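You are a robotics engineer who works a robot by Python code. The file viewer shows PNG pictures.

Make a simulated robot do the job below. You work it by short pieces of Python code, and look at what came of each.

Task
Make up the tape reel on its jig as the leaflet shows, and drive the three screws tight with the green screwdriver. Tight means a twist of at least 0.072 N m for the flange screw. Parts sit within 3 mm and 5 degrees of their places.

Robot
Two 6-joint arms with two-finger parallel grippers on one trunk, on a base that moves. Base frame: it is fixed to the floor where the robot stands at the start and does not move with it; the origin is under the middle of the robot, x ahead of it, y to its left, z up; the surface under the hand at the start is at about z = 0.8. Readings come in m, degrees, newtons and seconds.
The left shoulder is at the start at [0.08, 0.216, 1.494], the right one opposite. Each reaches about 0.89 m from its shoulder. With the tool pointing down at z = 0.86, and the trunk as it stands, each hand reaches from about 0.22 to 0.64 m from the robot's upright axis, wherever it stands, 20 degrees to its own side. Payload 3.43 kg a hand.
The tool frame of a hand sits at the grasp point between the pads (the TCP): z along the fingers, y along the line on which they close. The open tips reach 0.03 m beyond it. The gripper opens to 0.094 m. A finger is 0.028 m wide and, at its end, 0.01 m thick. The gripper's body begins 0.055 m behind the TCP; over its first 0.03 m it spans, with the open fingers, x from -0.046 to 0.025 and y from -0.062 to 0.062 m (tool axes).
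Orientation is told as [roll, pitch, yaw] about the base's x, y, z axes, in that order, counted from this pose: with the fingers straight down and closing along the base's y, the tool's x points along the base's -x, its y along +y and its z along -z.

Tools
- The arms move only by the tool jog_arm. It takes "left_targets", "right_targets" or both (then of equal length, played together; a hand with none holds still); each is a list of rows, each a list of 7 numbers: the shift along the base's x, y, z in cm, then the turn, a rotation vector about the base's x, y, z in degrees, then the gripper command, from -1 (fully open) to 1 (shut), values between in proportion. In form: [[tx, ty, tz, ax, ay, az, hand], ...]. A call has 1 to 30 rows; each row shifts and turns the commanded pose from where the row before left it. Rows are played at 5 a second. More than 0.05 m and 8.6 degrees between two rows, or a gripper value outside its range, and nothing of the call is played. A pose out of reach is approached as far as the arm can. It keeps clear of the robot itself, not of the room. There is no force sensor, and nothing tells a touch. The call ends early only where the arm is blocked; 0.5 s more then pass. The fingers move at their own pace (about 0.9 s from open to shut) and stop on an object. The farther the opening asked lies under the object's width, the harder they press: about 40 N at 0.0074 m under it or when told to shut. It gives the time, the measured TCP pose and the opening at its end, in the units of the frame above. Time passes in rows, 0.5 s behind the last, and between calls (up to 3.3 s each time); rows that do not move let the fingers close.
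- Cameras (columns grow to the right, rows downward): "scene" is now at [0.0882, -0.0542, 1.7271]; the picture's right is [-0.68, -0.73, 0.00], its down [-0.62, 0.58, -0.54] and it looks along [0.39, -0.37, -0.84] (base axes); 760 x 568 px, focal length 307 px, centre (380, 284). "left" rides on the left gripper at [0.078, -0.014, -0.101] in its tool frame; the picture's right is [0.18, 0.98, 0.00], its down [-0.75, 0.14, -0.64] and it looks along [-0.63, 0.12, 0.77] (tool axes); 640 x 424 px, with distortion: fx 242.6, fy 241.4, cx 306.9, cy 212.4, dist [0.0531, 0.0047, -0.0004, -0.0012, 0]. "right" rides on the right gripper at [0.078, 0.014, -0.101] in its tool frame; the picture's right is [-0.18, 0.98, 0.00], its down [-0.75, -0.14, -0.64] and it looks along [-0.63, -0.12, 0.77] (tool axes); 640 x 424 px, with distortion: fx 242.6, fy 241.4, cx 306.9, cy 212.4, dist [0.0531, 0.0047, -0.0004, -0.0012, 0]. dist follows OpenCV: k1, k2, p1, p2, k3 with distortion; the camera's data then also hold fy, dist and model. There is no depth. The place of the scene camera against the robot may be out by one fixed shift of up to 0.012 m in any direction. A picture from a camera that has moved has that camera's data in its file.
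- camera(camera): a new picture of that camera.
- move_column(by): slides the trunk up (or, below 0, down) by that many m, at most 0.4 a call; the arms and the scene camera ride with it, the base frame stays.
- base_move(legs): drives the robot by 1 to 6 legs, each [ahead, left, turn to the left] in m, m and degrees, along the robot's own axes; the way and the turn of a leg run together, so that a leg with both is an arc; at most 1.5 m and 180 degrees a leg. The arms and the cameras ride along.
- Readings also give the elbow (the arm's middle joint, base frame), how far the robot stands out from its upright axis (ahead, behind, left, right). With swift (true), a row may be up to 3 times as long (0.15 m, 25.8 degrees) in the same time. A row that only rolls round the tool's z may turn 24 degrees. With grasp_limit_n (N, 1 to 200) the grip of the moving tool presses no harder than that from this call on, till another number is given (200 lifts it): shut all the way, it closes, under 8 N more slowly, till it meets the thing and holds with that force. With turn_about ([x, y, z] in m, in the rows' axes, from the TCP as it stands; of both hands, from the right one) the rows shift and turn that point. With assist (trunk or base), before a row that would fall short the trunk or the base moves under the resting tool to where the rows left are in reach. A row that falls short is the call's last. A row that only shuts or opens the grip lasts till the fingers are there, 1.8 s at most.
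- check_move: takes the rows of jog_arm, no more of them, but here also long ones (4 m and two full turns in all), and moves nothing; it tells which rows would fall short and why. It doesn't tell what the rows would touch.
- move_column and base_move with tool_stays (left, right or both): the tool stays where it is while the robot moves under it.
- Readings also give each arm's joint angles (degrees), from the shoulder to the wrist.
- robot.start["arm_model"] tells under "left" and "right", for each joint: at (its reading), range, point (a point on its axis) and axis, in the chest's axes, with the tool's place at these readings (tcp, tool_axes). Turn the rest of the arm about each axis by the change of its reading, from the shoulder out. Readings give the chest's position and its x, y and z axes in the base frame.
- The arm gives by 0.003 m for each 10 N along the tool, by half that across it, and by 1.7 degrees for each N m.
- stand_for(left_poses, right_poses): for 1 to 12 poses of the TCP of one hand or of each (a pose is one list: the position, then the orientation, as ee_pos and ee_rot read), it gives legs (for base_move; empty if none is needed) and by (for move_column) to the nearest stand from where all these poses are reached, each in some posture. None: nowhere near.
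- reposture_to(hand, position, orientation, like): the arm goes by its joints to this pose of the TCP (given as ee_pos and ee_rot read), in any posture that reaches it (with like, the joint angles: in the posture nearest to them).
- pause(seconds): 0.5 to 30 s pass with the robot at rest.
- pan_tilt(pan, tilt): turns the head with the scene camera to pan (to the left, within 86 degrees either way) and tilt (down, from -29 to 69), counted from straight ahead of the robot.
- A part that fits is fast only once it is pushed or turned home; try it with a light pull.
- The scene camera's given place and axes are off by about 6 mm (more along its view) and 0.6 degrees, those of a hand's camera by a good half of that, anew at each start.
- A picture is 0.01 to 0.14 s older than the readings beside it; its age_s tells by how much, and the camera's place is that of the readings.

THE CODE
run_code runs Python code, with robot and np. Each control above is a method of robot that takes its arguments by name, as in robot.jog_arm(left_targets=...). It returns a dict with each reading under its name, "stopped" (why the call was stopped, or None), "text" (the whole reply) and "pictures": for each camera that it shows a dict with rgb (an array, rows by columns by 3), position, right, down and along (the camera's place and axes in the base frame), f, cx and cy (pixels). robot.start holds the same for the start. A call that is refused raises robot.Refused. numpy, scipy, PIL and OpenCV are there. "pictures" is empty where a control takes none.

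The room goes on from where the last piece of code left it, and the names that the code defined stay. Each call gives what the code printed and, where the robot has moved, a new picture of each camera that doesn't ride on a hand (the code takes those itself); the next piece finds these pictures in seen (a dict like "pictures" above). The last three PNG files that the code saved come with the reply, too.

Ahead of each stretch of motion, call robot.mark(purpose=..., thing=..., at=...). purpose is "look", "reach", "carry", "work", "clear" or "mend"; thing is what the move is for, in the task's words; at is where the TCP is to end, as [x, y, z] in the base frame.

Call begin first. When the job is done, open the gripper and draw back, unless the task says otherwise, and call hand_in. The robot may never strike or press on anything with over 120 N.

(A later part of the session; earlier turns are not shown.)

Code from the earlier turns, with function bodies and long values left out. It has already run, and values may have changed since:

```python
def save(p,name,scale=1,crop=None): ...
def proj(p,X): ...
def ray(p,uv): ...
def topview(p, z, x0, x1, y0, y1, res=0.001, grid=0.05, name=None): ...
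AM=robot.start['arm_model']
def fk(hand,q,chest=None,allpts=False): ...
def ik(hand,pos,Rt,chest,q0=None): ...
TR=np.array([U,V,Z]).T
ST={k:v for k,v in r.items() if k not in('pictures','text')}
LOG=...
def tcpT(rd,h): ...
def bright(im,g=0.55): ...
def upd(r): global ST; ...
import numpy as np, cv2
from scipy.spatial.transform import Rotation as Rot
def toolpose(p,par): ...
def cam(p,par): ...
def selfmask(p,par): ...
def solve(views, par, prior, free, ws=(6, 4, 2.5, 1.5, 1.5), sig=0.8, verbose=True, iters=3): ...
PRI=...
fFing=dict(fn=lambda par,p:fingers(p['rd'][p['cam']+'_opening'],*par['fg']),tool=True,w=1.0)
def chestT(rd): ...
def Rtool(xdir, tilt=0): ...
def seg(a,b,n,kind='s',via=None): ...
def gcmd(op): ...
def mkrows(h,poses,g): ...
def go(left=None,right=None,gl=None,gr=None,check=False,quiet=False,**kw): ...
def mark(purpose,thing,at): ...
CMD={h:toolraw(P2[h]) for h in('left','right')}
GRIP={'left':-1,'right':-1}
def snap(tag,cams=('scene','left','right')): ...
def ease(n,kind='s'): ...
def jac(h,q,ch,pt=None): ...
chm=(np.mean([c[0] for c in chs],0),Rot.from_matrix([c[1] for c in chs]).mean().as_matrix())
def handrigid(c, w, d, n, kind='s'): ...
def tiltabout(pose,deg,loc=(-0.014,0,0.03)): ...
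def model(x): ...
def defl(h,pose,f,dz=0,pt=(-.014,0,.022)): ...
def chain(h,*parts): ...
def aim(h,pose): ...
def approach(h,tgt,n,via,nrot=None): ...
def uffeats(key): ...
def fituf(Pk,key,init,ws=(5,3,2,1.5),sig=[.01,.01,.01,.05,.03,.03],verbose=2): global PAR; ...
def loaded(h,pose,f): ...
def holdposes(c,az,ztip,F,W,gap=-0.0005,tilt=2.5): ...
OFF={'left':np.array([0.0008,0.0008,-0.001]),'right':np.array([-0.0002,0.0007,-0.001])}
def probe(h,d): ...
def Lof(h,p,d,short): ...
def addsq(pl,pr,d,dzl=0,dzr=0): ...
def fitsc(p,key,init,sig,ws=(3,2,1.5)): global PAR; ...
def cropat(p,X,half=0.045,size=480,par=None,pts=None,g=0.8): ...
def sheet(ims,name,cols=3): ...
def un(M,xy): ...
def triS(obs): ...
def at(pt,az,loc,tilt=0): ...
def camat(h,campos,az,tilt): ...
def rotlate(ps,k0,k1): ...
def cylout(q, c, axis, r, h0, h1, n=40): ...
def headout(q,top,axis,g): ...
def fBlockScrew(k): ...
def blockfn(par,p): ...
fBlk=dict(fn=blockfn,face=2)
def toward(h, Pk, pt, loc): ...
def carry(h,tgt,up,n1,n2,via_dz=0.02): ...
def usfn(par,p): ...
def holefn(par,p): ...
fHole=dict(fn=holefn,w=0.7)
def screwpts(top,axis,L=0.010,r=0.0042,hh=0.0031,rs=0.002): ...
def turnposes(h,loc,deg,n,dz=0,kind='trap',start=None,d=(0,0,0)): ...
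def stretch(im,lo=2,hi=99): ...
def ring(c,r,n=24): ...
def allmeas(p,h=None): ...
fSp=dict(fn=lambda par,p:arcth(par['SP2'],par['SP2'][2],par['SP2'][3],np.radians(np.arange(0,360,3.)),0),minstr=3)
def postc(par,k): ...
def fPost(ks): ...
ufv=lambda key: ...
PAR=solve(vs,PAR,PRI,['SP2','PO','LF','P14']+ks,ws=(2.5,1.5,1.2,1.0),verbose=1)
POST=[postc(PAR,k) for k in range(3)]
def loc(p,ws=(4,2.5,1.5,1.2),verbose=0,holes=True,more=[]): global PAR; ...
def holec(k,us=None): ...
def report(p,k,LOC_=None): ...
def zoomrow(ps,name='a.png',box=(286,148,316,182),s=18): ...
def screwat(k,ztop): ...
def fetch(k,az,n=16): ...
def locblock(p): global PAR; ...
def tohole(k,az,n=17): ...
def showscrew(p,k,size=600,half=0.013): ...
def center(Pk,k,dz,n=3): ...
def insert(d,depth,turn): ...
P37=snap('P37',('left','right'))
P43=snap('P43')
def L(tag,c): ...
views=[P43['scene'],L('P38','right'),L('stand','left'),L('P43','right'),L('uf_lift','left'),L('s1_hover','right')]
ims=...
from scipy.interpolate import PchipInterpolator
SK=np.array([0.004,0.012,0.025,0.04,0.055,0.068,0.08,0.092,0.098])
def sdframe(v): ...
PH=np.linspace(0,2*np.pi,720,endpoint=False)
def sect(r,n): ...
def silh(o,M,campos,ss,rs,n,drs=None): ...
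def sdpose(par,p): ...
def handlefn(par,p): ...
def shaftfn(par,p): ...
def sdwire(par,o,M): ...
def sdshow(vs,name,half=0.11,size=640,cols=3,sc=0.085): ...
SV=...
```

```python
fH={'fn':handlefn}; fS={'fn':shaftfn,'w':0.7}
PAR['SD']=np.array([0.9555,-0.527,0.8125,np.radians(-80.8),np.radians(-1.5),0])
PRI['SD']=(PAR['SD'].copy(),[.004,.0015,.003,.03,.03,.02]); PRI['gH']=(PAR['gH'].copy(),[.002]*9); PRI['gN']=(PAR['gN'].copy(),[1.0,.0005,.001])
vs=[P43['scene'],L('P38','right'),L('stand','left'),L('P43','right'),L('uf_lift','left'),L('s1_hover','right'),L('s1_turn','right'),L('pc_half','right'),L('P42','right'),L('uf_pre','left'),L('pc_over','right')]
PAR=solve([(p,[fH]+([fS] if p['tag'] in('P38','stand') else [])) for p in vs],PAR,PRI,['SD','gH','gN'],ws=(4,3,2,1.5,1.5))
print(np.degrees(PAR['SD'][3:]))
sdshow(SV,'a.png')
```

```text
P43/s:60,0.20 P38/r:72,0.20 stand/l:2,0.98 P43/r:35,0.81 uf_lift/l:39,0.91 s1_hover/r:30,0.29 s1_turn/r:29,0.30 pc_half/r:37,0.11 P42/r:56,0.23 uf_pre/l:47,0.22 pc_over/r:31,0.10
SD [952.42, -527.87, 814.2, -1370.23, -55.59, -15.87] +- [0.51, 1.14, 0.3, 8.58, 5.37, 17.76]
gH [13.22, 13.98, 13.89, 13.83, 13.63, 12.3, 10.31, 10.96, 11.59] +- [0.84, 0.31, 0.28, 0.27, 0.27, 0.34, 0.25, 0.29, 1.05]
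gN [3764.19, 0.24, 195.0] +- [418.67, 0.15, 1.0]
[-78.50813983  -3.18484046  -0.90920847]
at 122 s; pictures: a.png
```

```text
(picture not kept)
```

```python
PAR['gN'][1]=0.0025
PAR['SD']=np.array([0.9535,-0.5275,0.8132,np.radians(-80),np.radians(-1.0),0])
PAR=solve([(p,[fH]) for p in vs if p['tag']!='stand'],PAR,PRI,['SD','gH','gN'],ws=(3,2,1.5,1.5))
print(np.degrees(PAR['SD'][3:]))
o,M=sdframe(PAR['SD'])
ims=[]
for p,sc,hf in ((P43['scene'],0.15,0.06),(L('P38','right'),0.13,0.06),(L('stand','left'),0.15,0.06),(L('start','right'),0.15,0.06),(L('pc_down','right'),0.17,0.06),(L('pc_over','left'),0.15,0.06)):
    ims.append(cropat(p,o+M[:,2]*sc,hf,640,pts=np.vstack([shaftfn(PAR,p)[0],sdwire(PAR,o,M)]))[0])
sheet(ims,'a.png',3)
```

```text
P43/s:60,0.20 P38/r:37,0.19 P43/r:37,0.90 uf_lift/l:38,0.90 s1_hover/r:31,0.29 s1_turn/r:29,0.29 pc_half/r:37,0.11 P42/r:55,0.28 uf_pre/l:47,0.19 pc_over/r:30,0.11
SD [952.71, -527.77, 814.11, -1377.38, -53.4, -14.9] +- [0.55, 1.15, 0.3, 10.31, 5.6, 17.94]
gH [13.11, 13.98, 13.92, 13.89, 13.69, 12.33, 10.33, 10.99, 11.41] +- [0.86, 0.3, 0.28, 0.27, 0.27, 0.34, 0.26, 0.28, 0.92]
gN [3672.56, 2.5, 195.0] +- [397.03, 0.5, 1.0]
[-78.9179782   -3.05958457  -0.85374055]
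at 122 s; pictures: a.png
```

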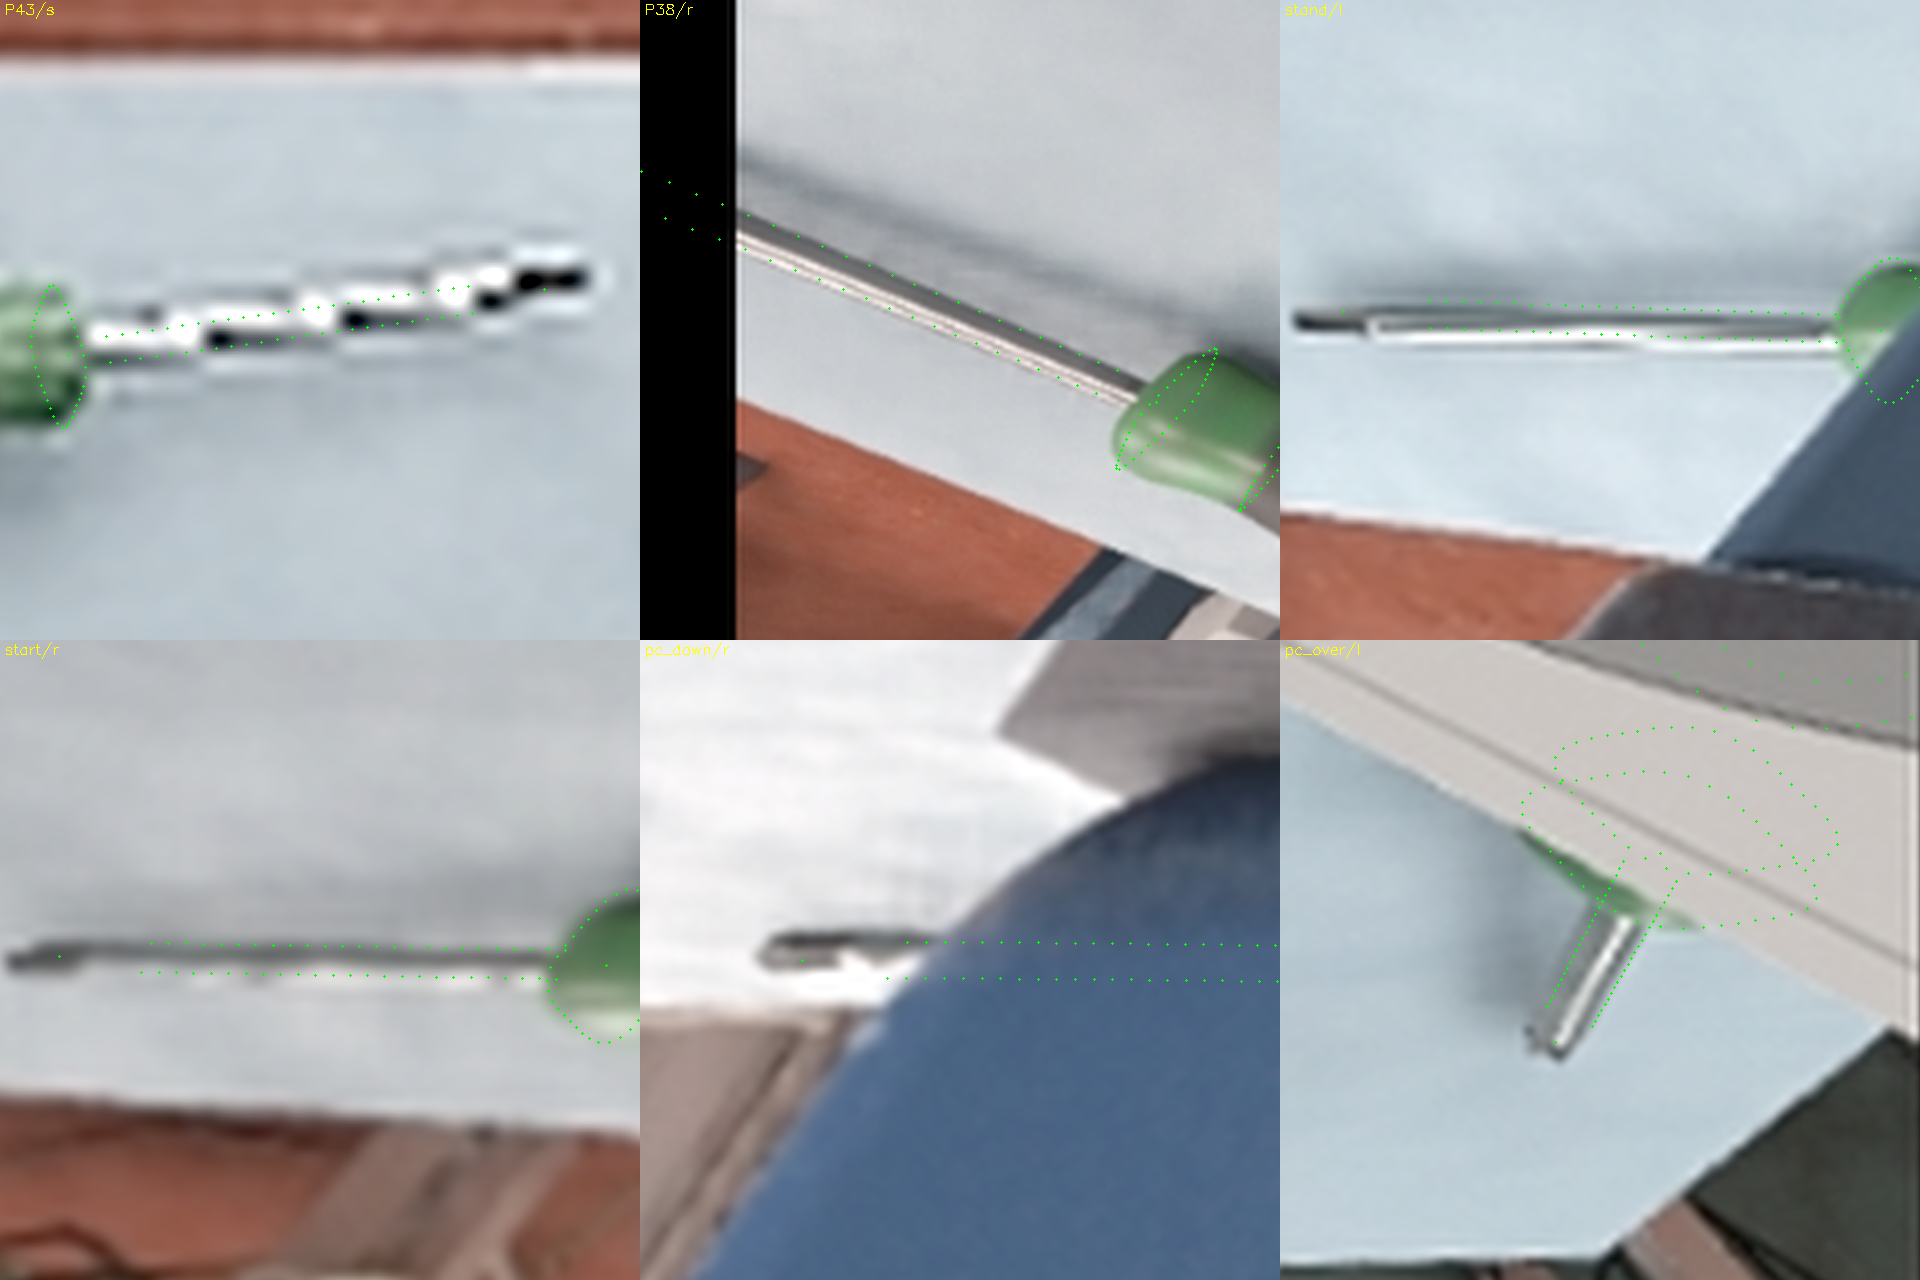

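```python
PAR['gN'][2]=0.203
SDtable=PAR['SD'].copy()
X=np.array([0.35,-0.39,1.0]); c2=[]
for p in LOG:
    if p['cam']=='scene': continue
    q=cam(p,PAR)
    ok=False
    for z in (0.8,0.9,1.0,1.1):
        uv=proj(q,[0.35,-0.39,z])
        if 5<uv[0]<635 and 5<uv[1]<400 and not selfmask.__call__ is None and p['mask'][int(uv[1]),int(uv[0])]==0 and (uv[1]<250 or uv[0]<80 or uv[0]>520): ok=True
    if ok: c2.append(p)
print([(p['tag'],p['cam']) for p in c2])
def lab(p):
    im=np.ascontiguousarray(bright(p['rgb'],0.8)); cv2.putText(im,p['tag']+'/'+p['cam'],(4,14),0,0.5,(255,255,0),1); return im
sheet([lab(p) for p in c2[:12]],'a.png',3)
print(robot.start['stands out'])
```

```text
[('pc_over', 'left'), ('s2_grip', 'right')]
[0.598, 0.332, 0.31, 0.505]
at 122 s; pictures: a.png
```

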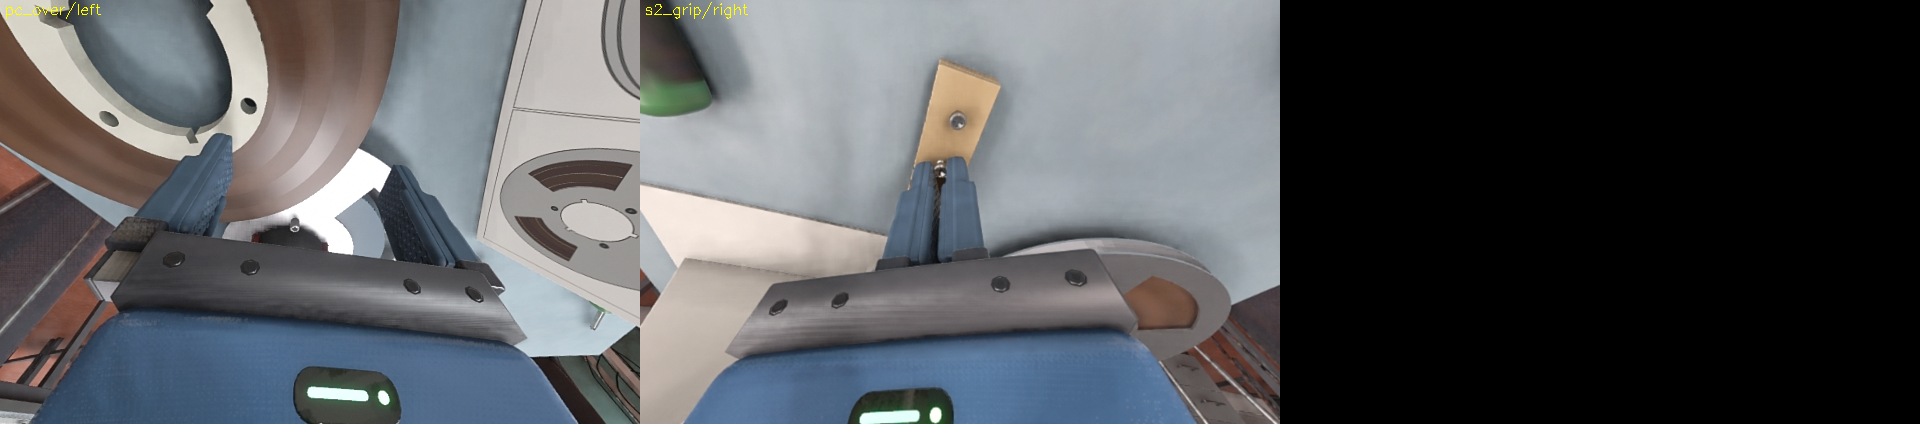

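```python
sel=[P37['right'],P43['left'],L('s2_over','right'),L('start','left'),L('stand','left'),L('stand','right'),L('uf_pre','left'),L('uf_pre','right'),L('pc_hover','right')]
ims=[]
for p in sel:
    im=lab(p); q=cam(p,PAR)
    for z in np.arange(0.1,1.5,0.05):
        for u,col in((0.238,(0,255,0)),(0.471,(255,255,0))):
            uv=proj(q,[u,-0.388,z])
            if abs(uv[0])<2000 and abs(uv[1])<2000: cv2.circle(im,(int(uv[0]),int(uv[1])),2,col,-1)
    ims.append(im)
sheet(ims,'a.png',3)
print(cam(P43['scene'],PAR)['position'])
q=cam(P43['scene'],PAR); d=ray(q,[[380,433],[380,448]]); print(d, [q['position']+d[0]*(z-q['position'][2])/d[0][2] for z in (1.6,1.4,1.2,1.0,0.8)])
```

```text
[ 0.33954009 -0.38928159  1.71511031]
[[ 0.10170746 -0.00433763 -0.99480489]
 [ 0.06304216 -0.00408708 -0.9980025 ]] [array([ 0.3513088, -0.3897835,  1.6      ]), array([ 0.37175652, -0.39065556,  1.4       ]), array([ 0.39220424, -0.39152761,  1.2       ]), array([ 0.41265196, -0.39239967,  1.        ]), array([ 0.43309968, -0.39327173,  0.8       ])]
at 122 s; pictures: a.png
```

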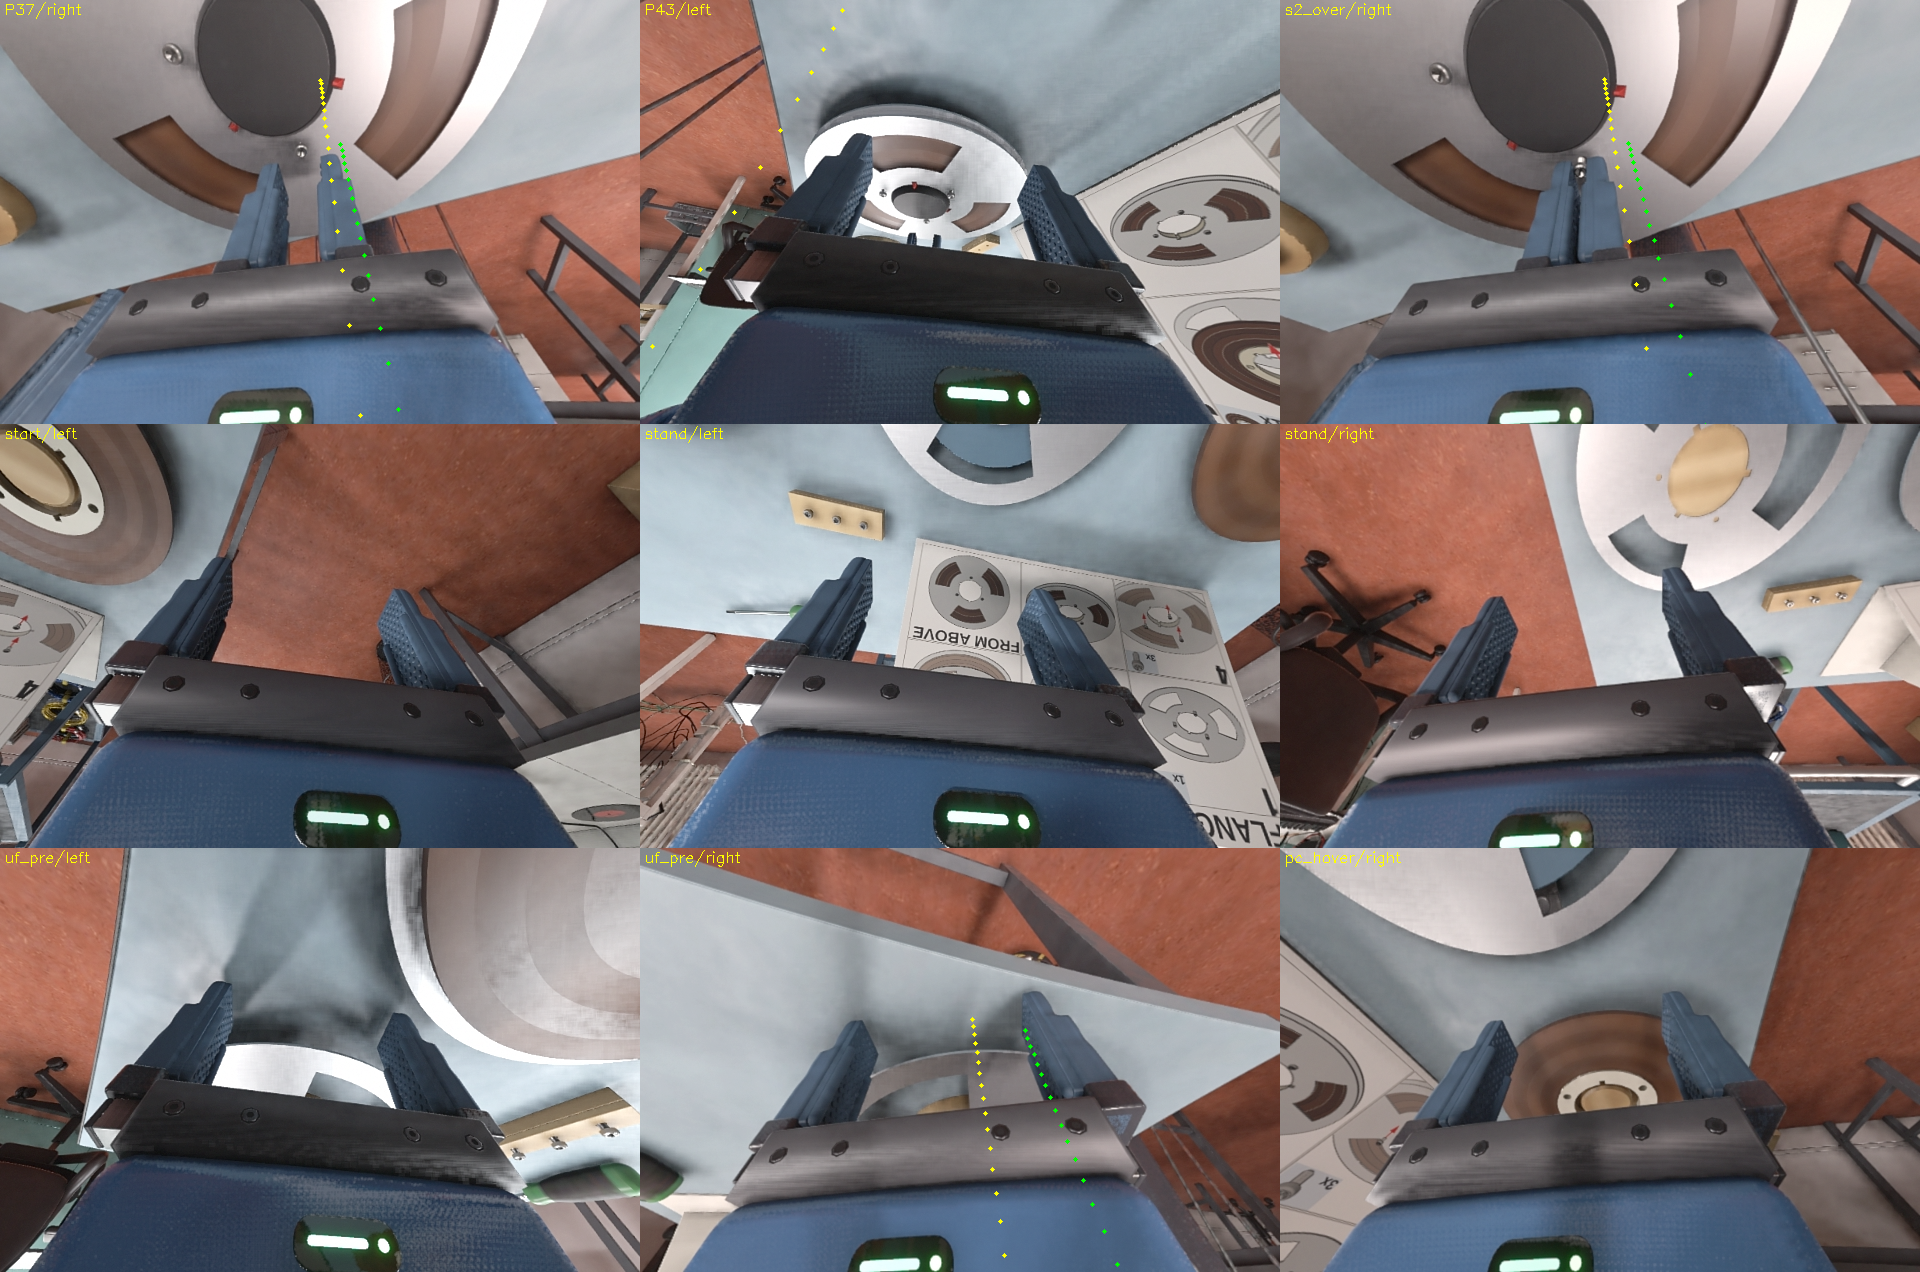

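```python
def IK(h,pose,dz=0,q0=None,du=0):
    ch=(chm[0]+[du,0,dz],chm[1]); q,e=ik(h,*pose,ch,ST[h+'_joint angles'] if q0 is None else q0); return np.round(q,1),round(e,4)
print('left driving')
for k in range(3):
    for z in (1.0,1.02,1.04,1.07):
        print(k,z,*IK('left',(np.array([*POST[k][:2],z]),Rtool(120))))
print('right pick')
o,M=sdframe(SDtable); g=o+M[:,2]*0.06
for dz in(-0.22,-0.26,-0.28,-0.30,-0.33):
    print(dz,*IK('right',at(g,-79,(0,0,0.0185)),dz,[0,60,0,30,0,-90,-100]))
```

```text
left driving
0 1.0 [ -27.8    5.7    0.   103.2   -0.  -108.9  -32.1] 0.0
0 1.02 [ -27.8    6.5    0.   105.9   -0.  -112.5  -32.1] 0.0
0 1.04 [ -27.8    6.9    0.   109.    -0.  -115.   -32.1] 0.0183
0 1.07 [ -27.8    5.8    0.   115.5   -0.  -115.   -32.1] 0.1156
1 1.0 [ -39.4    0.     0.   109.9   -0.  -110.   -20.5] 0.0
1 1.02 [ -39.4    0.9    0.   112.7   -0.  -113.6  -20.5] 0.0
1 1.04 [ -39.4    0.7    0.   116.4    0.  -115.   -20.5] 0.0389
1 1.07 [ -39.4   -0.4    0.   122.6    0.  -115.   -20.5] 0.133
2 1.0 [ -37.6   12.7    0.    94.1   -0.  -106.8  -22.3] 0.0
2 1.02 [ -37.6   13.4    0.    96.9   -0.  -110.3  -22.3] 0.0
2 1.04 [ -37.6   14.2    0.    99.4   -0.  -113.6  -22.3] 0.0
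2 1.07 [ -37.6   13.6    0.   105.4    0.  -115.   -22.3] 0.075
right pick
-0.22 [ -1.6  63.7   0.   12.5   0.  -74.9 -99.5] 0.0261
-0.26 [ -1.6  59.2   0.   29.2   0.  -88.4 -99.5] 0.0
-0.28 [ -1.6  58.3   0.   34.7   0.  -93.  -99.5] 0.0
-0.3 [ -1.6  58.    0.   38.8   0.  -96.8 -99.5] 0.0
-0.33 [  -1.6   58.5    0.    43.3    0.  -101.7  -99.5] 0.0
at 122 s; pictures: none, as the robot has not moved
```

```python
def rowsfor(h,poses):
    return mkrows(h,poses,None) if False else None
def chk(left=None,right=None):
    kw={}
    for h,ps in (('left',left),('right',right)):
        if ps is None: continue
        cur=CMD[h]; rows=[]
        for p,M in ps:
            rows.append([*(TR@(p-cur[0])*100),*(TR@np.degrees(Rot.from_matrix(M@cur[1].T).as_rotvec())),GRIP[h]]); cur=(p,M)
        kw[h+'_targets']=[[float(x) for x in r] for r in rows]
    return robot.check_move(**kw)['text']
away=(np.array([0.66,-0.66,0.93]),CMD['right'][1])
for k in (1,0,2):
    for z in (1.0,1.012,1.025):
        Lp=[CMD['left'],(np.array([*POST[k][:2],z]),Rtool(120))]+[(np.array([*POST[k][:2],z]),Rtool(a)) for a in (180,240,290,240,180,140,100,50,0)]
        print(k,z,chk(Lp,[away]*len(Lp))[:400])
```

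```text
1 1.0 every row is in reach
1 1.012 every row is in reach
1 1.025 every row is in reach
0 1.0 every row is in reach
0 1.012 every row is in reach
0 1.025 every row is in reach
2 1.0 every row is in reach
2 1.012 every row is in reach
2 1.025 every row is in reach
at 122 s; pictures: scene
```

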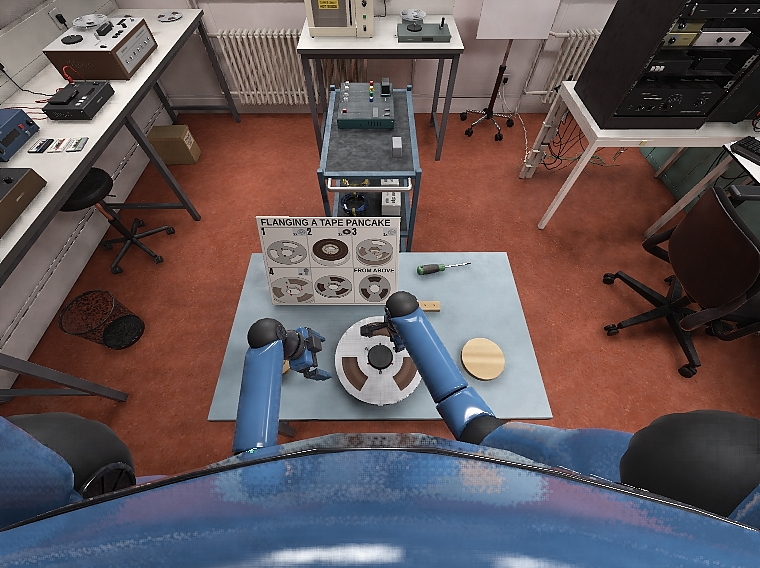

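```python
SG=0.084; ZG=0.019; SL=0.034   # right grasp station, its tool z; left TCP station
def handover(butt,psi,pit,rho,kl):
    o,M=sdframe([*butt,np.radians(psi),np.radians(pit),0]); s,u,a=M.T
    zr=-u*np.cos(np.radians(rho))+s*np.sin(np.radians(rho)); xr=-a; yr=np.cross(zr,xr)
    Rr=np.stack([xr,yr,zr],1); pr=o+a*SG-zr*ZG
    xl={0:zr,1:yr,2:-zr,3:-yr}[kl]; Rl=np.stack([xl,np.cross(a,xl),a],1); pl=o+a*SL
    return (pl,Rl),(pr,Rr)
o,M=sdframe(SDtable); gpt=o+M[:,2]*SG
pick=at(gpt,101.1,(0,0,ZG)); print(gpt,pick[0]); qpick=IK('right',pick,-0.27,[0,60,0,30,0,-90,80]); print(qpick)
qdrive=IK('left',(np.array([*POST[0][:2],1.02]),Rtool(280)),0,[-30,5,0,100,0,-110,120]); print(qdrive)
res=[]
for psi in(-85,-70,-55):
  for pit in(-5,-20,-35):
    for rho in(30,50,70):
      for butt in((0.66,-0.36,1.2),(0.72,-0.40,1.2),(0.66,-0.36,1.14)):
        for kl in (0,1,3):
            Lp,Rp=handover(butt,psi,pit,rho,kl)
            if kl==0: qr,er=IK('right',Rp,0,[-10,20,0,90,30,-70,80])
            ql,el=IK('left',Lp,0,[0,0,0,110,60,-80,0])
            if er+el<1e-3: res.append((psi,pit,rho,butt,kl,ql,qr))
print(len(res))
res.sort(key=lambda t:max(abs(t[5][5]),abs(t[6][5]))+0.1*abs(t[5][6]-120))
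for t in res[:40]: print(*t[:5],t[5].astype(int),t[6].astype(int))
```

```text
[ 0.96883151 -0.61009044  0.80963043] [ 0.96883151 -0.61009044  0.82863043]
(array([  0.5,  61. ,   0. ,  27.3,   0. , -88.2,  78.3]), np.float64(0.0))
(array([ -27.8,    6.5,    0. ,  105.9,   -0. , -112.5,  127.9]), np.float64(0.0))
210
-55 -5 70 (0.66, -0.36, 1.14) 1 [-11 -17   0 117  73 -46 129] [-12 -19   0 128  32 -45  62]
-55 -5 70 (0.66, -0.36, 1.2) 1 [-11 -15   0 126  63 -50 143] [-12 -15   0 137  27 -56  70]
-55 -20 70 (0.66, -0.36, 1.14) 1 [-12 -14   0 123  49 -56 149] [ -9 -19   0 123  45 -46  64]
-55 -5 70 (0.66, -0.36, 1.14) 3 [-11 -17   0 116  73 -46 -51] [-12 -19   0 128  32 -45  62]
-55 -5 70 (0.72, -0.4, 1.2) 1 [-16  -4   0 116  59 -46 147] [ -1  -6   0 129  37 -62  62]
-70 -5 70 (0.72, -0.4, 1.2) 1 [-11   0   0 111  72 -63 137] [-11 -13   0 135  12 -52  84]
-55 -20 70 (0.72, -0.4, 1.2) 1 [-17  -1   0 121  40 -62 163] [  0  -7   0 124  46 -62  68]
-70 -5 70 (0.66, -0.36, 1.14) 1 [ -5 -11   0 112  79 -66 124] [-26 -24   0 132  -6 -37 102]
-55 -20 70 (0.66, -0.36, 1.2) 1 [-12 -11   0 131  44 -64 159] [ -9 -16   0 132  38 -55  74]
-70 -5 70 (0.66, -0.36, 1.2) 1 [ -5  -9   0 121  74 -68 136] [-26 -21   0 141  -5 -50 100]
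-55 -20 70 (0.66, -0.36, 1.14) 3 [-12 -14   0 123  49 -56 -30] [ -9 -19   0 123  45 -46  64]
-55 -5 70 (0.66, -0.36, 1.2) 3 [-11 -15   0 126  63 -50 -37] [-12 -15   0 137  27 -56  70]
-55 -5 70 (0.66, -0.36, 1.14) 0 [ -11  -17    0  116   73  -46 -141] [-12 -19   0 128  32 -45  62]
-70 -20 70 (0.66, -0.36, 1.14) 1 [ -7  -9   0 118  61 -72 138] [-22 -25   0 128   9 -31 101]
-70 -5 50 (0.66, -0.36, 1.14) 1 [ -5 -11   0 112  79 -66 144] [-23 -14   0 137   0 -73  96]
-55 -20 70 (0.72, -0.4, 1.2) 3 [-17  -1   0 121  40 -61 -16] [  0  -7   0 124  46 -62  68]
-55 -35 70 (0.66, -0.36, 1.14) 1 [-15 -10   0 126  33 -71 163] [ -7 -19   0 118  56 -46  67]
-70 -20 50 (0.66, -0.36, 1.14) 1 [ -7  -9   0 118  61 -72 158] [-16 -16   0 133  17 -66  96]
-70 -20 70 (0.72, -0.4, 1.2) 1 [-12   3   0 115  55 -74 150] [ -7 -15   0 131  24 -49  88]
-55 -5 70 (0.72, -0.4, 1.2) 3 [-16  -4   0 116  59 -46 -33] [ -1  -6   0 129  37 -62  62]
-55 -20 70 (0.66, -0.36, 1.2) 3 [-12 -11   0 131  44 -64 -20] [ -9 -16   0 132  38 -55  74]
-70 -5 70 (0.72, -0.4, 1.2) 3 [-11   0   0 111  72 -63 -42] [-11 -13   0 135  12 -52  84]
-55 -5 50 (0.66, -0.36, 1.14) 1 [-11 -17   0 117  73 -46 148] [-14  -8   0 132  19 -77  75]
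-85 -5 70 (0.72, -0.4, 1.2) 1 [ -8   6   0 103  80 -79 132] [-25 -16   0 137 -21 -54 115]
-55 -20 70 (0.66, -0.36, 1.14) 0 [ -12  -14    0  123   49  -56 -120] [ -9 -19   0 123  45 -46  64]
-55 -5 70 (0.66, -0.36, 1.2) 0 [ -11  -15    0  126   63  -50 -127] [-12 -15   0 137  27 -56  70]
-70 -20 70 (0.66, -0.36, 1.2) 1 [ -7  -6   0 126  58 -78 148] [-22 -23   0 137   7 -43 104]
-55 -20 50 (0.66, -0.36, 1.14) 1 [-12 -14   0 123  49 -56 169] [ -8  -8   0 126  33 -76  77]
-85 -5 70 (0.66, -0.36, 1.14) 1 [ -3  -4   0 105  83 -83 121] [-44 -24   0 132 -45 -52 142]
-70 -5 70 (0.66, -0.36, 1.14) 3 [ -5 -11   0 112  79 -66 -55] [-26 -24   0 132  -6 -37 102]
-70 -20 50 (0.66, -0.36, 1.2) 1 [ -7  -6   0 126  58 -78 168] [-16 -11   0 141  16 -79  99]
-55 -35 70 (0.72, -0.4, 1.2) 1 [-19   4   0 122  29 -79 171] [  1  -8   0 120  55 -61  74]
-55 -20 70 (0.72, -0.4, 1.2) 0 [ -17   -1    0  121   40  -62 -106] [  0  -7   0 124  46 -62  68]
-70 -5 70 (0.66, -0.36, 1.2) 3 [ -5  -9   0 121  74 -68 -44] [-26 -21   0 141  -5 -50 100]
-85 -5 50 (0.66, -0.36, 1.14) 1 [ -3  -4   0 105  83 -83 141] [-36 -15   0 138 -21 -76 119]
-55 -35 70 (0.66, -0.36, 1.14) 3 [-15 -10   0 126  33 -71 -16] [ -7 -19   0 118  56 -46  67]
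-85 -5 70 (0.66, -0.36, 1.2) 1 [ -3  -2   0 114  82 -84 132] [-44 -21   0 141 -40 -61 132]
-70 -35 70 (0.66, -0.36, 1.14) 1 [-10  -6   0 122  45 -83 149] [-19 -25   0 123  27 -26  98]
-55 -5 70 (0.72, -0.4, 1.2) 0 [ -16   -4    0  116   59  -46 -123] [ -1  -6   0 129  37 -62  62]
-70 -20 50 (0.66, -0.36, 1.14) 3 [ -7  -9   0 118  61 -72 -21] [-16 -16   0 133  17 -66  96]
at 122 s; pictures: none, as the robot has not moved
```

```python
ZG=0.021; DROP=0.28
HO=((0.67,-0.37,1.205),-70,-15,65,1)
Lh,Rh=handover(*HO); aH=Lh[1][:,2]; Lw=(Lh[0]-aH*0.085,Lh[1])
qLw,e=IK('left',Lw,0,[-7,-6,0,126,58,-78,148]); qLh,_=IK('left',Lh,0,qLw); qRh,_=IK('right',Rh,0,[-22,-23,0,137,7,-43,104]); print(qLw,e,qLh,qRh)
print(np.round(fk('left',qLw,chm,True)[2]-[0,0,DROP],3),np.round(Lw[0]-[0,0,DROP],3))
def jpath(h,tgt,qt,n,kind='trap',start=None,q0=None):
    s0=start or CMD[h]; q0,_=ik(h,*s0,chm,ST[h+'_joint angles'] if q0 is None else q0); q1,e=ik(h,*tgt,chm,qt); assert e<1e-3
    return [fk(h,q0+(q1-q0)*s,chm) for s in ease(n,kind)][:-1]+[tgt]
def steps(h,ps):
    P=[CMD[h]]+ps
    return np.round([max(np.linalg.norm(b[0]-a[0]) for a,b in zip(P,P[1:]))*100,max(np.degrees(Rot.from_matrix(b[1]@a[1].T).magnitude()) for a,b in zip(P,P[1:]))],1)
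pl=jpath('left',Lw,qLw,30); print(steps('left',pl)); print([np.round(p[0],3).tolist() for p in pl[::4]])
OFF['right']=np.array([-0.0008,-0.0003,-0.0017])
pick=aim('right',at(gpt,101.1,(0,0,ZG))); pre=(pick[0]+[0,0,0.05+DROP],pick[1])
pr=seg(CMD['right'],pre,22,'s',[CMD['right'][0]+[0.0,-0.08,0.06],np.array([0.80,-0.61,1.06])]); pr+=[pr[-1]]*8
print([np.round(p[0],3).tolist() for p in pr[:22:3]]); print([IK('right',p)[0][[3,5]].tolist() for p in pr[:22:3]])
go(pl,pr,gl=gcmd(0.05),gr=gcmd(0.05),check=True)
```

```text
[  7.5  -8.6   0.  131.5  70.6 -87.9 149.9] 0.0 [ -8.1  -5.6   0.  124.2  62.4 -74.  151.4] [-18.2 -19.    0.  140.9   9.6 -56.6  97.5]
[[ 0.318 -0.172  1.316]
 [ 0.318 -0.172  1.214]
 [ 0.302 -0.174  1.106]
 [ 0.301 -0.175  0.85 ]
 [ 0.406 -0.161  0.874]
 [ 0.585 -0.138  0.991]
 [ 0.608 -0.201  0.973]] [ 0.653 -0.324  0.938]
[1.3 8.7]
[[0.608, -0.23, 0.925], [0.623, -0.244, 0.952], [0.642, -0.263, 0.993], [0.656, -0.28, 1.038], [0.664, -0.294, 1.085], [0.665, -0.307, 1.133], [0.661, -0.317, 1.182], [0.654, -0.323, 1.216]]
[[0.664, -0.446, 0.891], [0.667, -0.464, 0.906], [0.685, -0.5, 0.94], [0.732, -0.543, 0.991], [0.804, -0.581, 1.051], [0.883, -0.602, 1.107], [0.945, -0.609, 1.148], [0.97, -0.61, 1.162]]
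[[85.4, -89.7], [89.3, -92.6], [94.4, -98.4], [95.4, -105.9], [88.0, -111.2], [72.2, -110.8], [52.2, -105.2], [40.3, -100.5]]
max step [(np.float64(1.25), np.float64(8.72), 30), (np.float64(3.47), np.float64(0.76), 30)]
every row is in reach
at 122 s; pictures: scene
```

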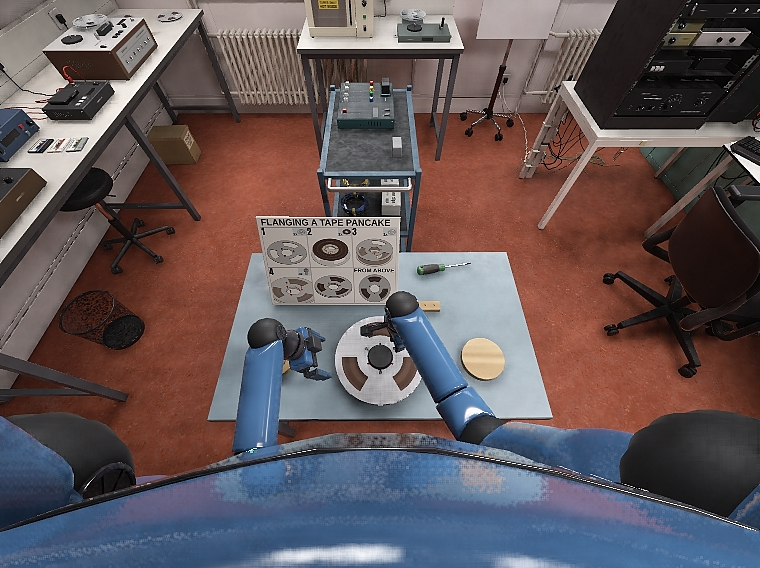

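```python
def trap(n,k): 
    v=np.minimum(1,np.minimum(np.arange(1,n+1),np.arange(n,0,-1))/(k+1.)); return np.cumsum(v)/v.sum()
def jpath(h,tgt,qt,n,k=3,start=None,q0=None):
    s0=start or CMD[h]; q0,_=ik(h,*s0,chm,ST[h+'_joint angles'] if q0 is None else q0); q1,e=ik(h,*tgt,chm,qt); assert e<1e-3
    return [fk(h,q0+(q1-q0)*s,chm) for s in trap(n,k)][:-1]+[tgt]
pl=jpath('left',Lw,qLw,30,3); print(steps('left',pl))
pr=seg(CMD['right'],pre,30,'s',[CMD['right'][0]+[0.0,-0.10,0.07],np.array([0.82,-0.615,1.03])])
print(go(pl,pr,gl=gcmd(0.05),gr=gcmd(0.05),check=True))
def column(by,**kw):
    global chm
    z0=chestT(ST)[0][2]
    r=upd(robot.move_column(by=by,**kw)); z1=chestT(ST)[0][2]
    print('column',by,'measured',round(z1-z0,4),r['stopped'])
    d=np.array([0,0,by])
    chm=(chm[0]+d,chm[1])
    for h in CMD:
        CMD[h]=(CMD[h][0]+d,CMD[h][1]); p,M=tcpT(ST,h); print(h,'read-cmd',np.round((p-CMD[h][0])*1000,1))
    print('chest-model',np.round((chestT(ST)[0]-chm[0])*1000,1))
    return r
mark('reach','green screwdriver',pick[0])
r=go(pl,pr,gl=gcmd(0.05),gr=gcmd(0.05),grasp_limit_n=200)
if r['stopped'] is None:
    r=column(-DROP)
    P44=snap('P44')
    sdshow([P44['right'],P44['scene']],'a.png',0.12,800,2)
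    save(P44['right'],'b.png',2)
```

```text
[1.2 8.4]
max step [(np.float64(1.21), np.float64(8.42), 30), (np.float64(2.5), np.float64(0.56), 30)]
every row is in reach
None
left t 128.9 read-cmd mm [-0.2 -0.8  0.3] deg [-0.04  0.31 -0.12] open 0.0499 q [7.5, -8.3, 0.0, 131.6, 70.6, -88.2, 150.6]
right t 128.9 read-cmd mm [-0.7 -1.1 -0.8] deg [-0.18  0.37  0.2 ] open 0.05 q [0.4, 60.5, 0.0, 39.7, -0.1, -100.5, 78.2]
column -0.28 measured -0.2807 None
left read-cmd [-0.9 -0.4  1.4]
right read-cmd [-0.7 -0.2 -0.4]
chest-model [-0.1 -0.6 -1. ]
at 133 s; pictures: scene, a.png, b.png
```

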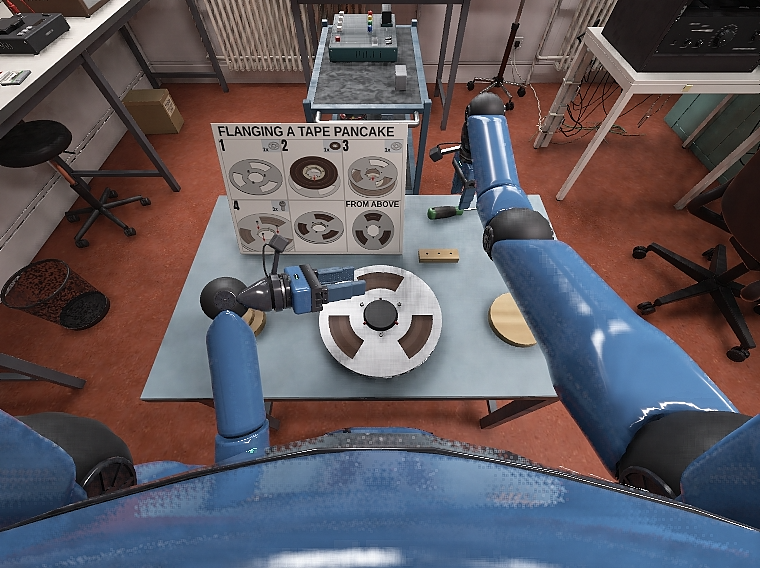

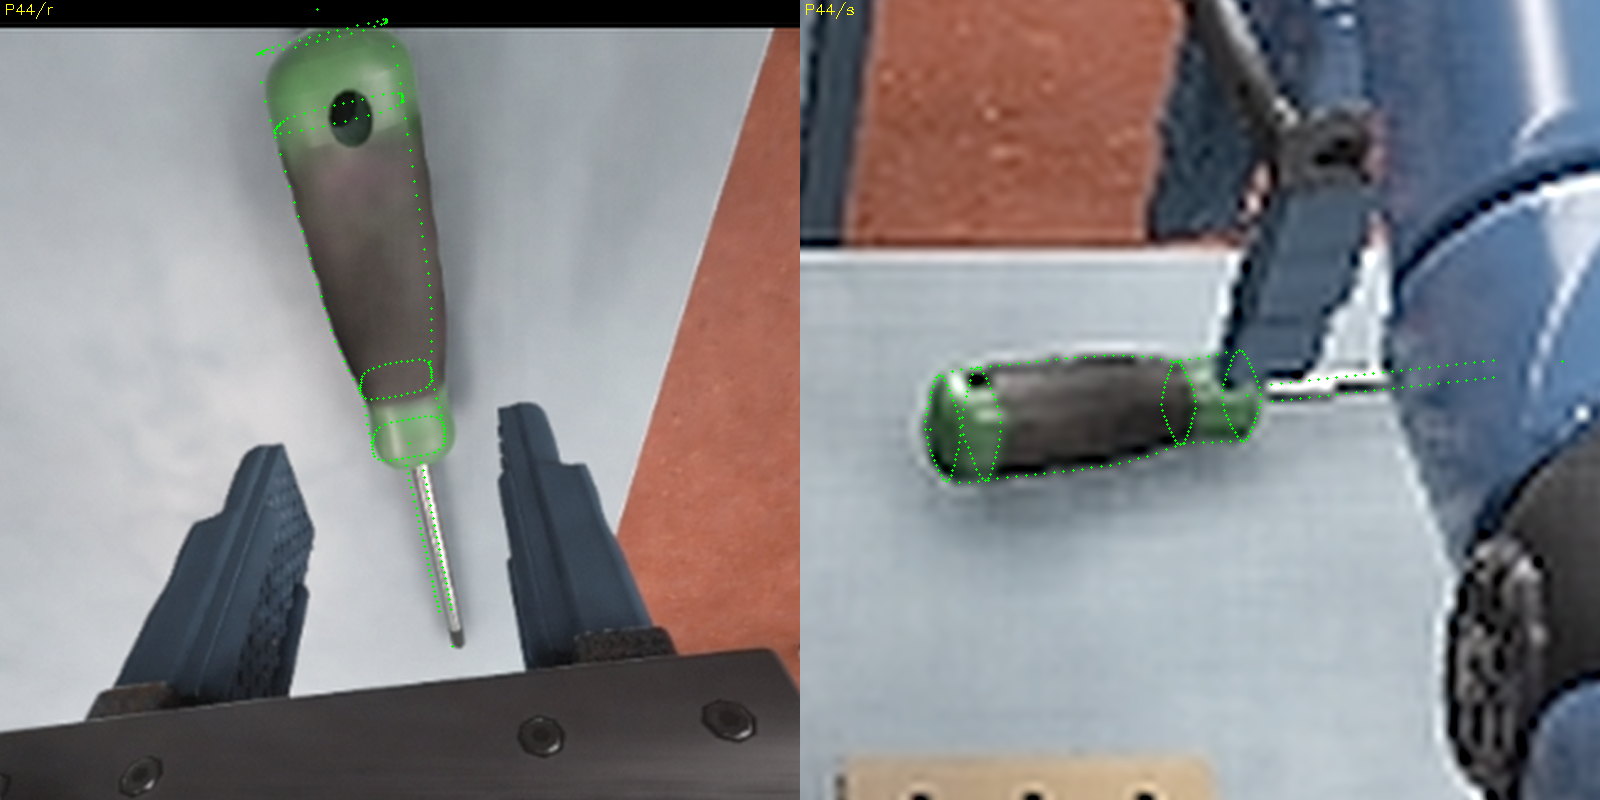

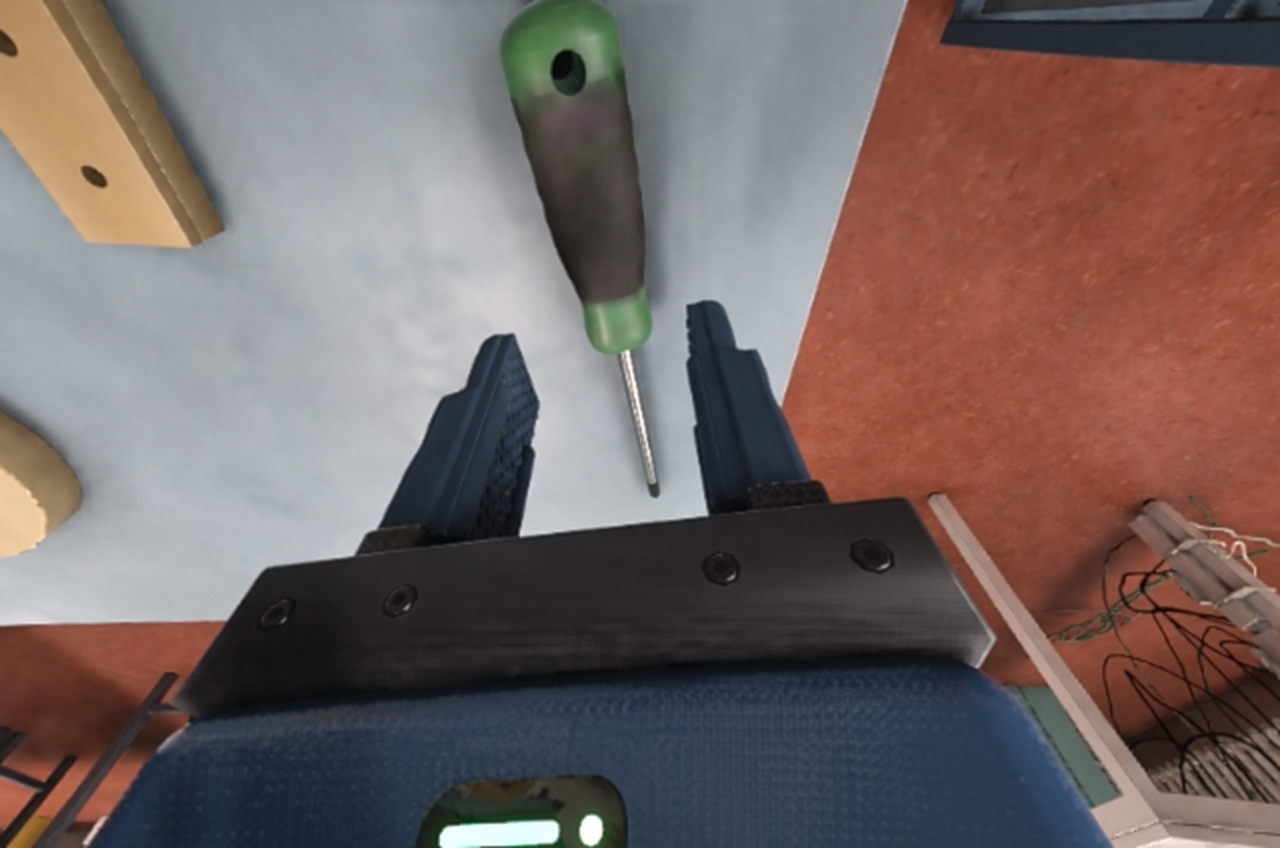

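```python
PRI['SD']=(PAR['SD'].copy(),[.004,.001,.003,.03,.03,.02]); 
vs2=[p for p in vs if p['tag'] not in('stand','P43','uf_lift')]
k44='n_P44_right'
PAR=solve([(p,[fH]) for p in vs2+[P44['scene']]]+[(P44['right'],[fH,fBlk])],PAR,PRI,['SD','gH','gN',k44],ws=(4,3,2,1.5,1.5))
print(np.degrees(PAR['SD'][3:])); allmeas(P44['right'])
o,M=sdframe(PAR['SD'])
def station(p,uv,o,a):
    q=cam(p,PAR); d=ray(q,uv)[0]; A=np.stack([a,-d],1); t=np.linalg.lstsq(A,q['position']-o,rcond=None)[0]; return t[0],np.round((o+a*t[0]-q['position']-d*t[1])*1000,2)
im,Mc=cropat(P44['right'],o+M[:,2]*0.19,0.025,800,pts=np.vstack([shaftfn(PAR,P44['right'])[0],o+np.outer([0.19,0.195,0.2,0.205],M[:,2])]))
im2,_=cropat(P44['right'],o+M[:,2]*0.06,0.08,800,pts=np.vstack([handlefn(PAR,P44['right'])[0],sdwire(PAR,o,M)]))
sheet([im,im2],'a.png',2)
pp,Mt=toolpose(P44['right'],PAR); print('grasp pt in tool',np.round((o+M[:,2]*SG-pp)@Mt*1000,1),'axis in tool',np.round(M[:,2]@Mt,4),'side',np.round(M[:,0]@Mt,4))
```

```text
P38/r:38,0.18 s1_hover/r:29,0.30 s1_turn/r:30,0.22 pc_half/r:37,0.11 P42/r:56,0.30 uf_pre/l:51,0.11 pc_over/r:32,0.19 P44/s:56,0.19 P44/r:75,0.11
SD [951.86, -528.12, 814.59, -1366.47, -59.46, -27.12] +- [0.32, 0.85, 0.2, 3.94, 3.03, 18.1]
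gH [12.85, 14.08, 14.24, 14.11, 13.93, 12.54, 10.58, 11.27, 11.62] +- [0.91, 0.24, 0.18, 0.18, 0.19, 0.25, 0.2, 0.22, 0.79]
gN [3280.4, 2.5, 195.0] +- [201.4, 0.5, 1.0]
[-78.29322186  -3.40656682  -1.55381286]
P44 pic [ 0.3 -1.6 -0.8] read [-0.7 -0.2 -0.4] fk [0.1 0.3 0.8] vision [-0.6 -0.2 -0.2] dq [-0.05  0.39 -0.66 -0.1  -0.02 -0.15] chest [-0.1 -0.6 -1. ]
grasp pt in tool [-0.4  0.1 72.5] axis in tool [-0.9983  0.0092  0.057 ] side [0.0105 0.9997 0.0224]
at 133 s; pictures: a.png
```

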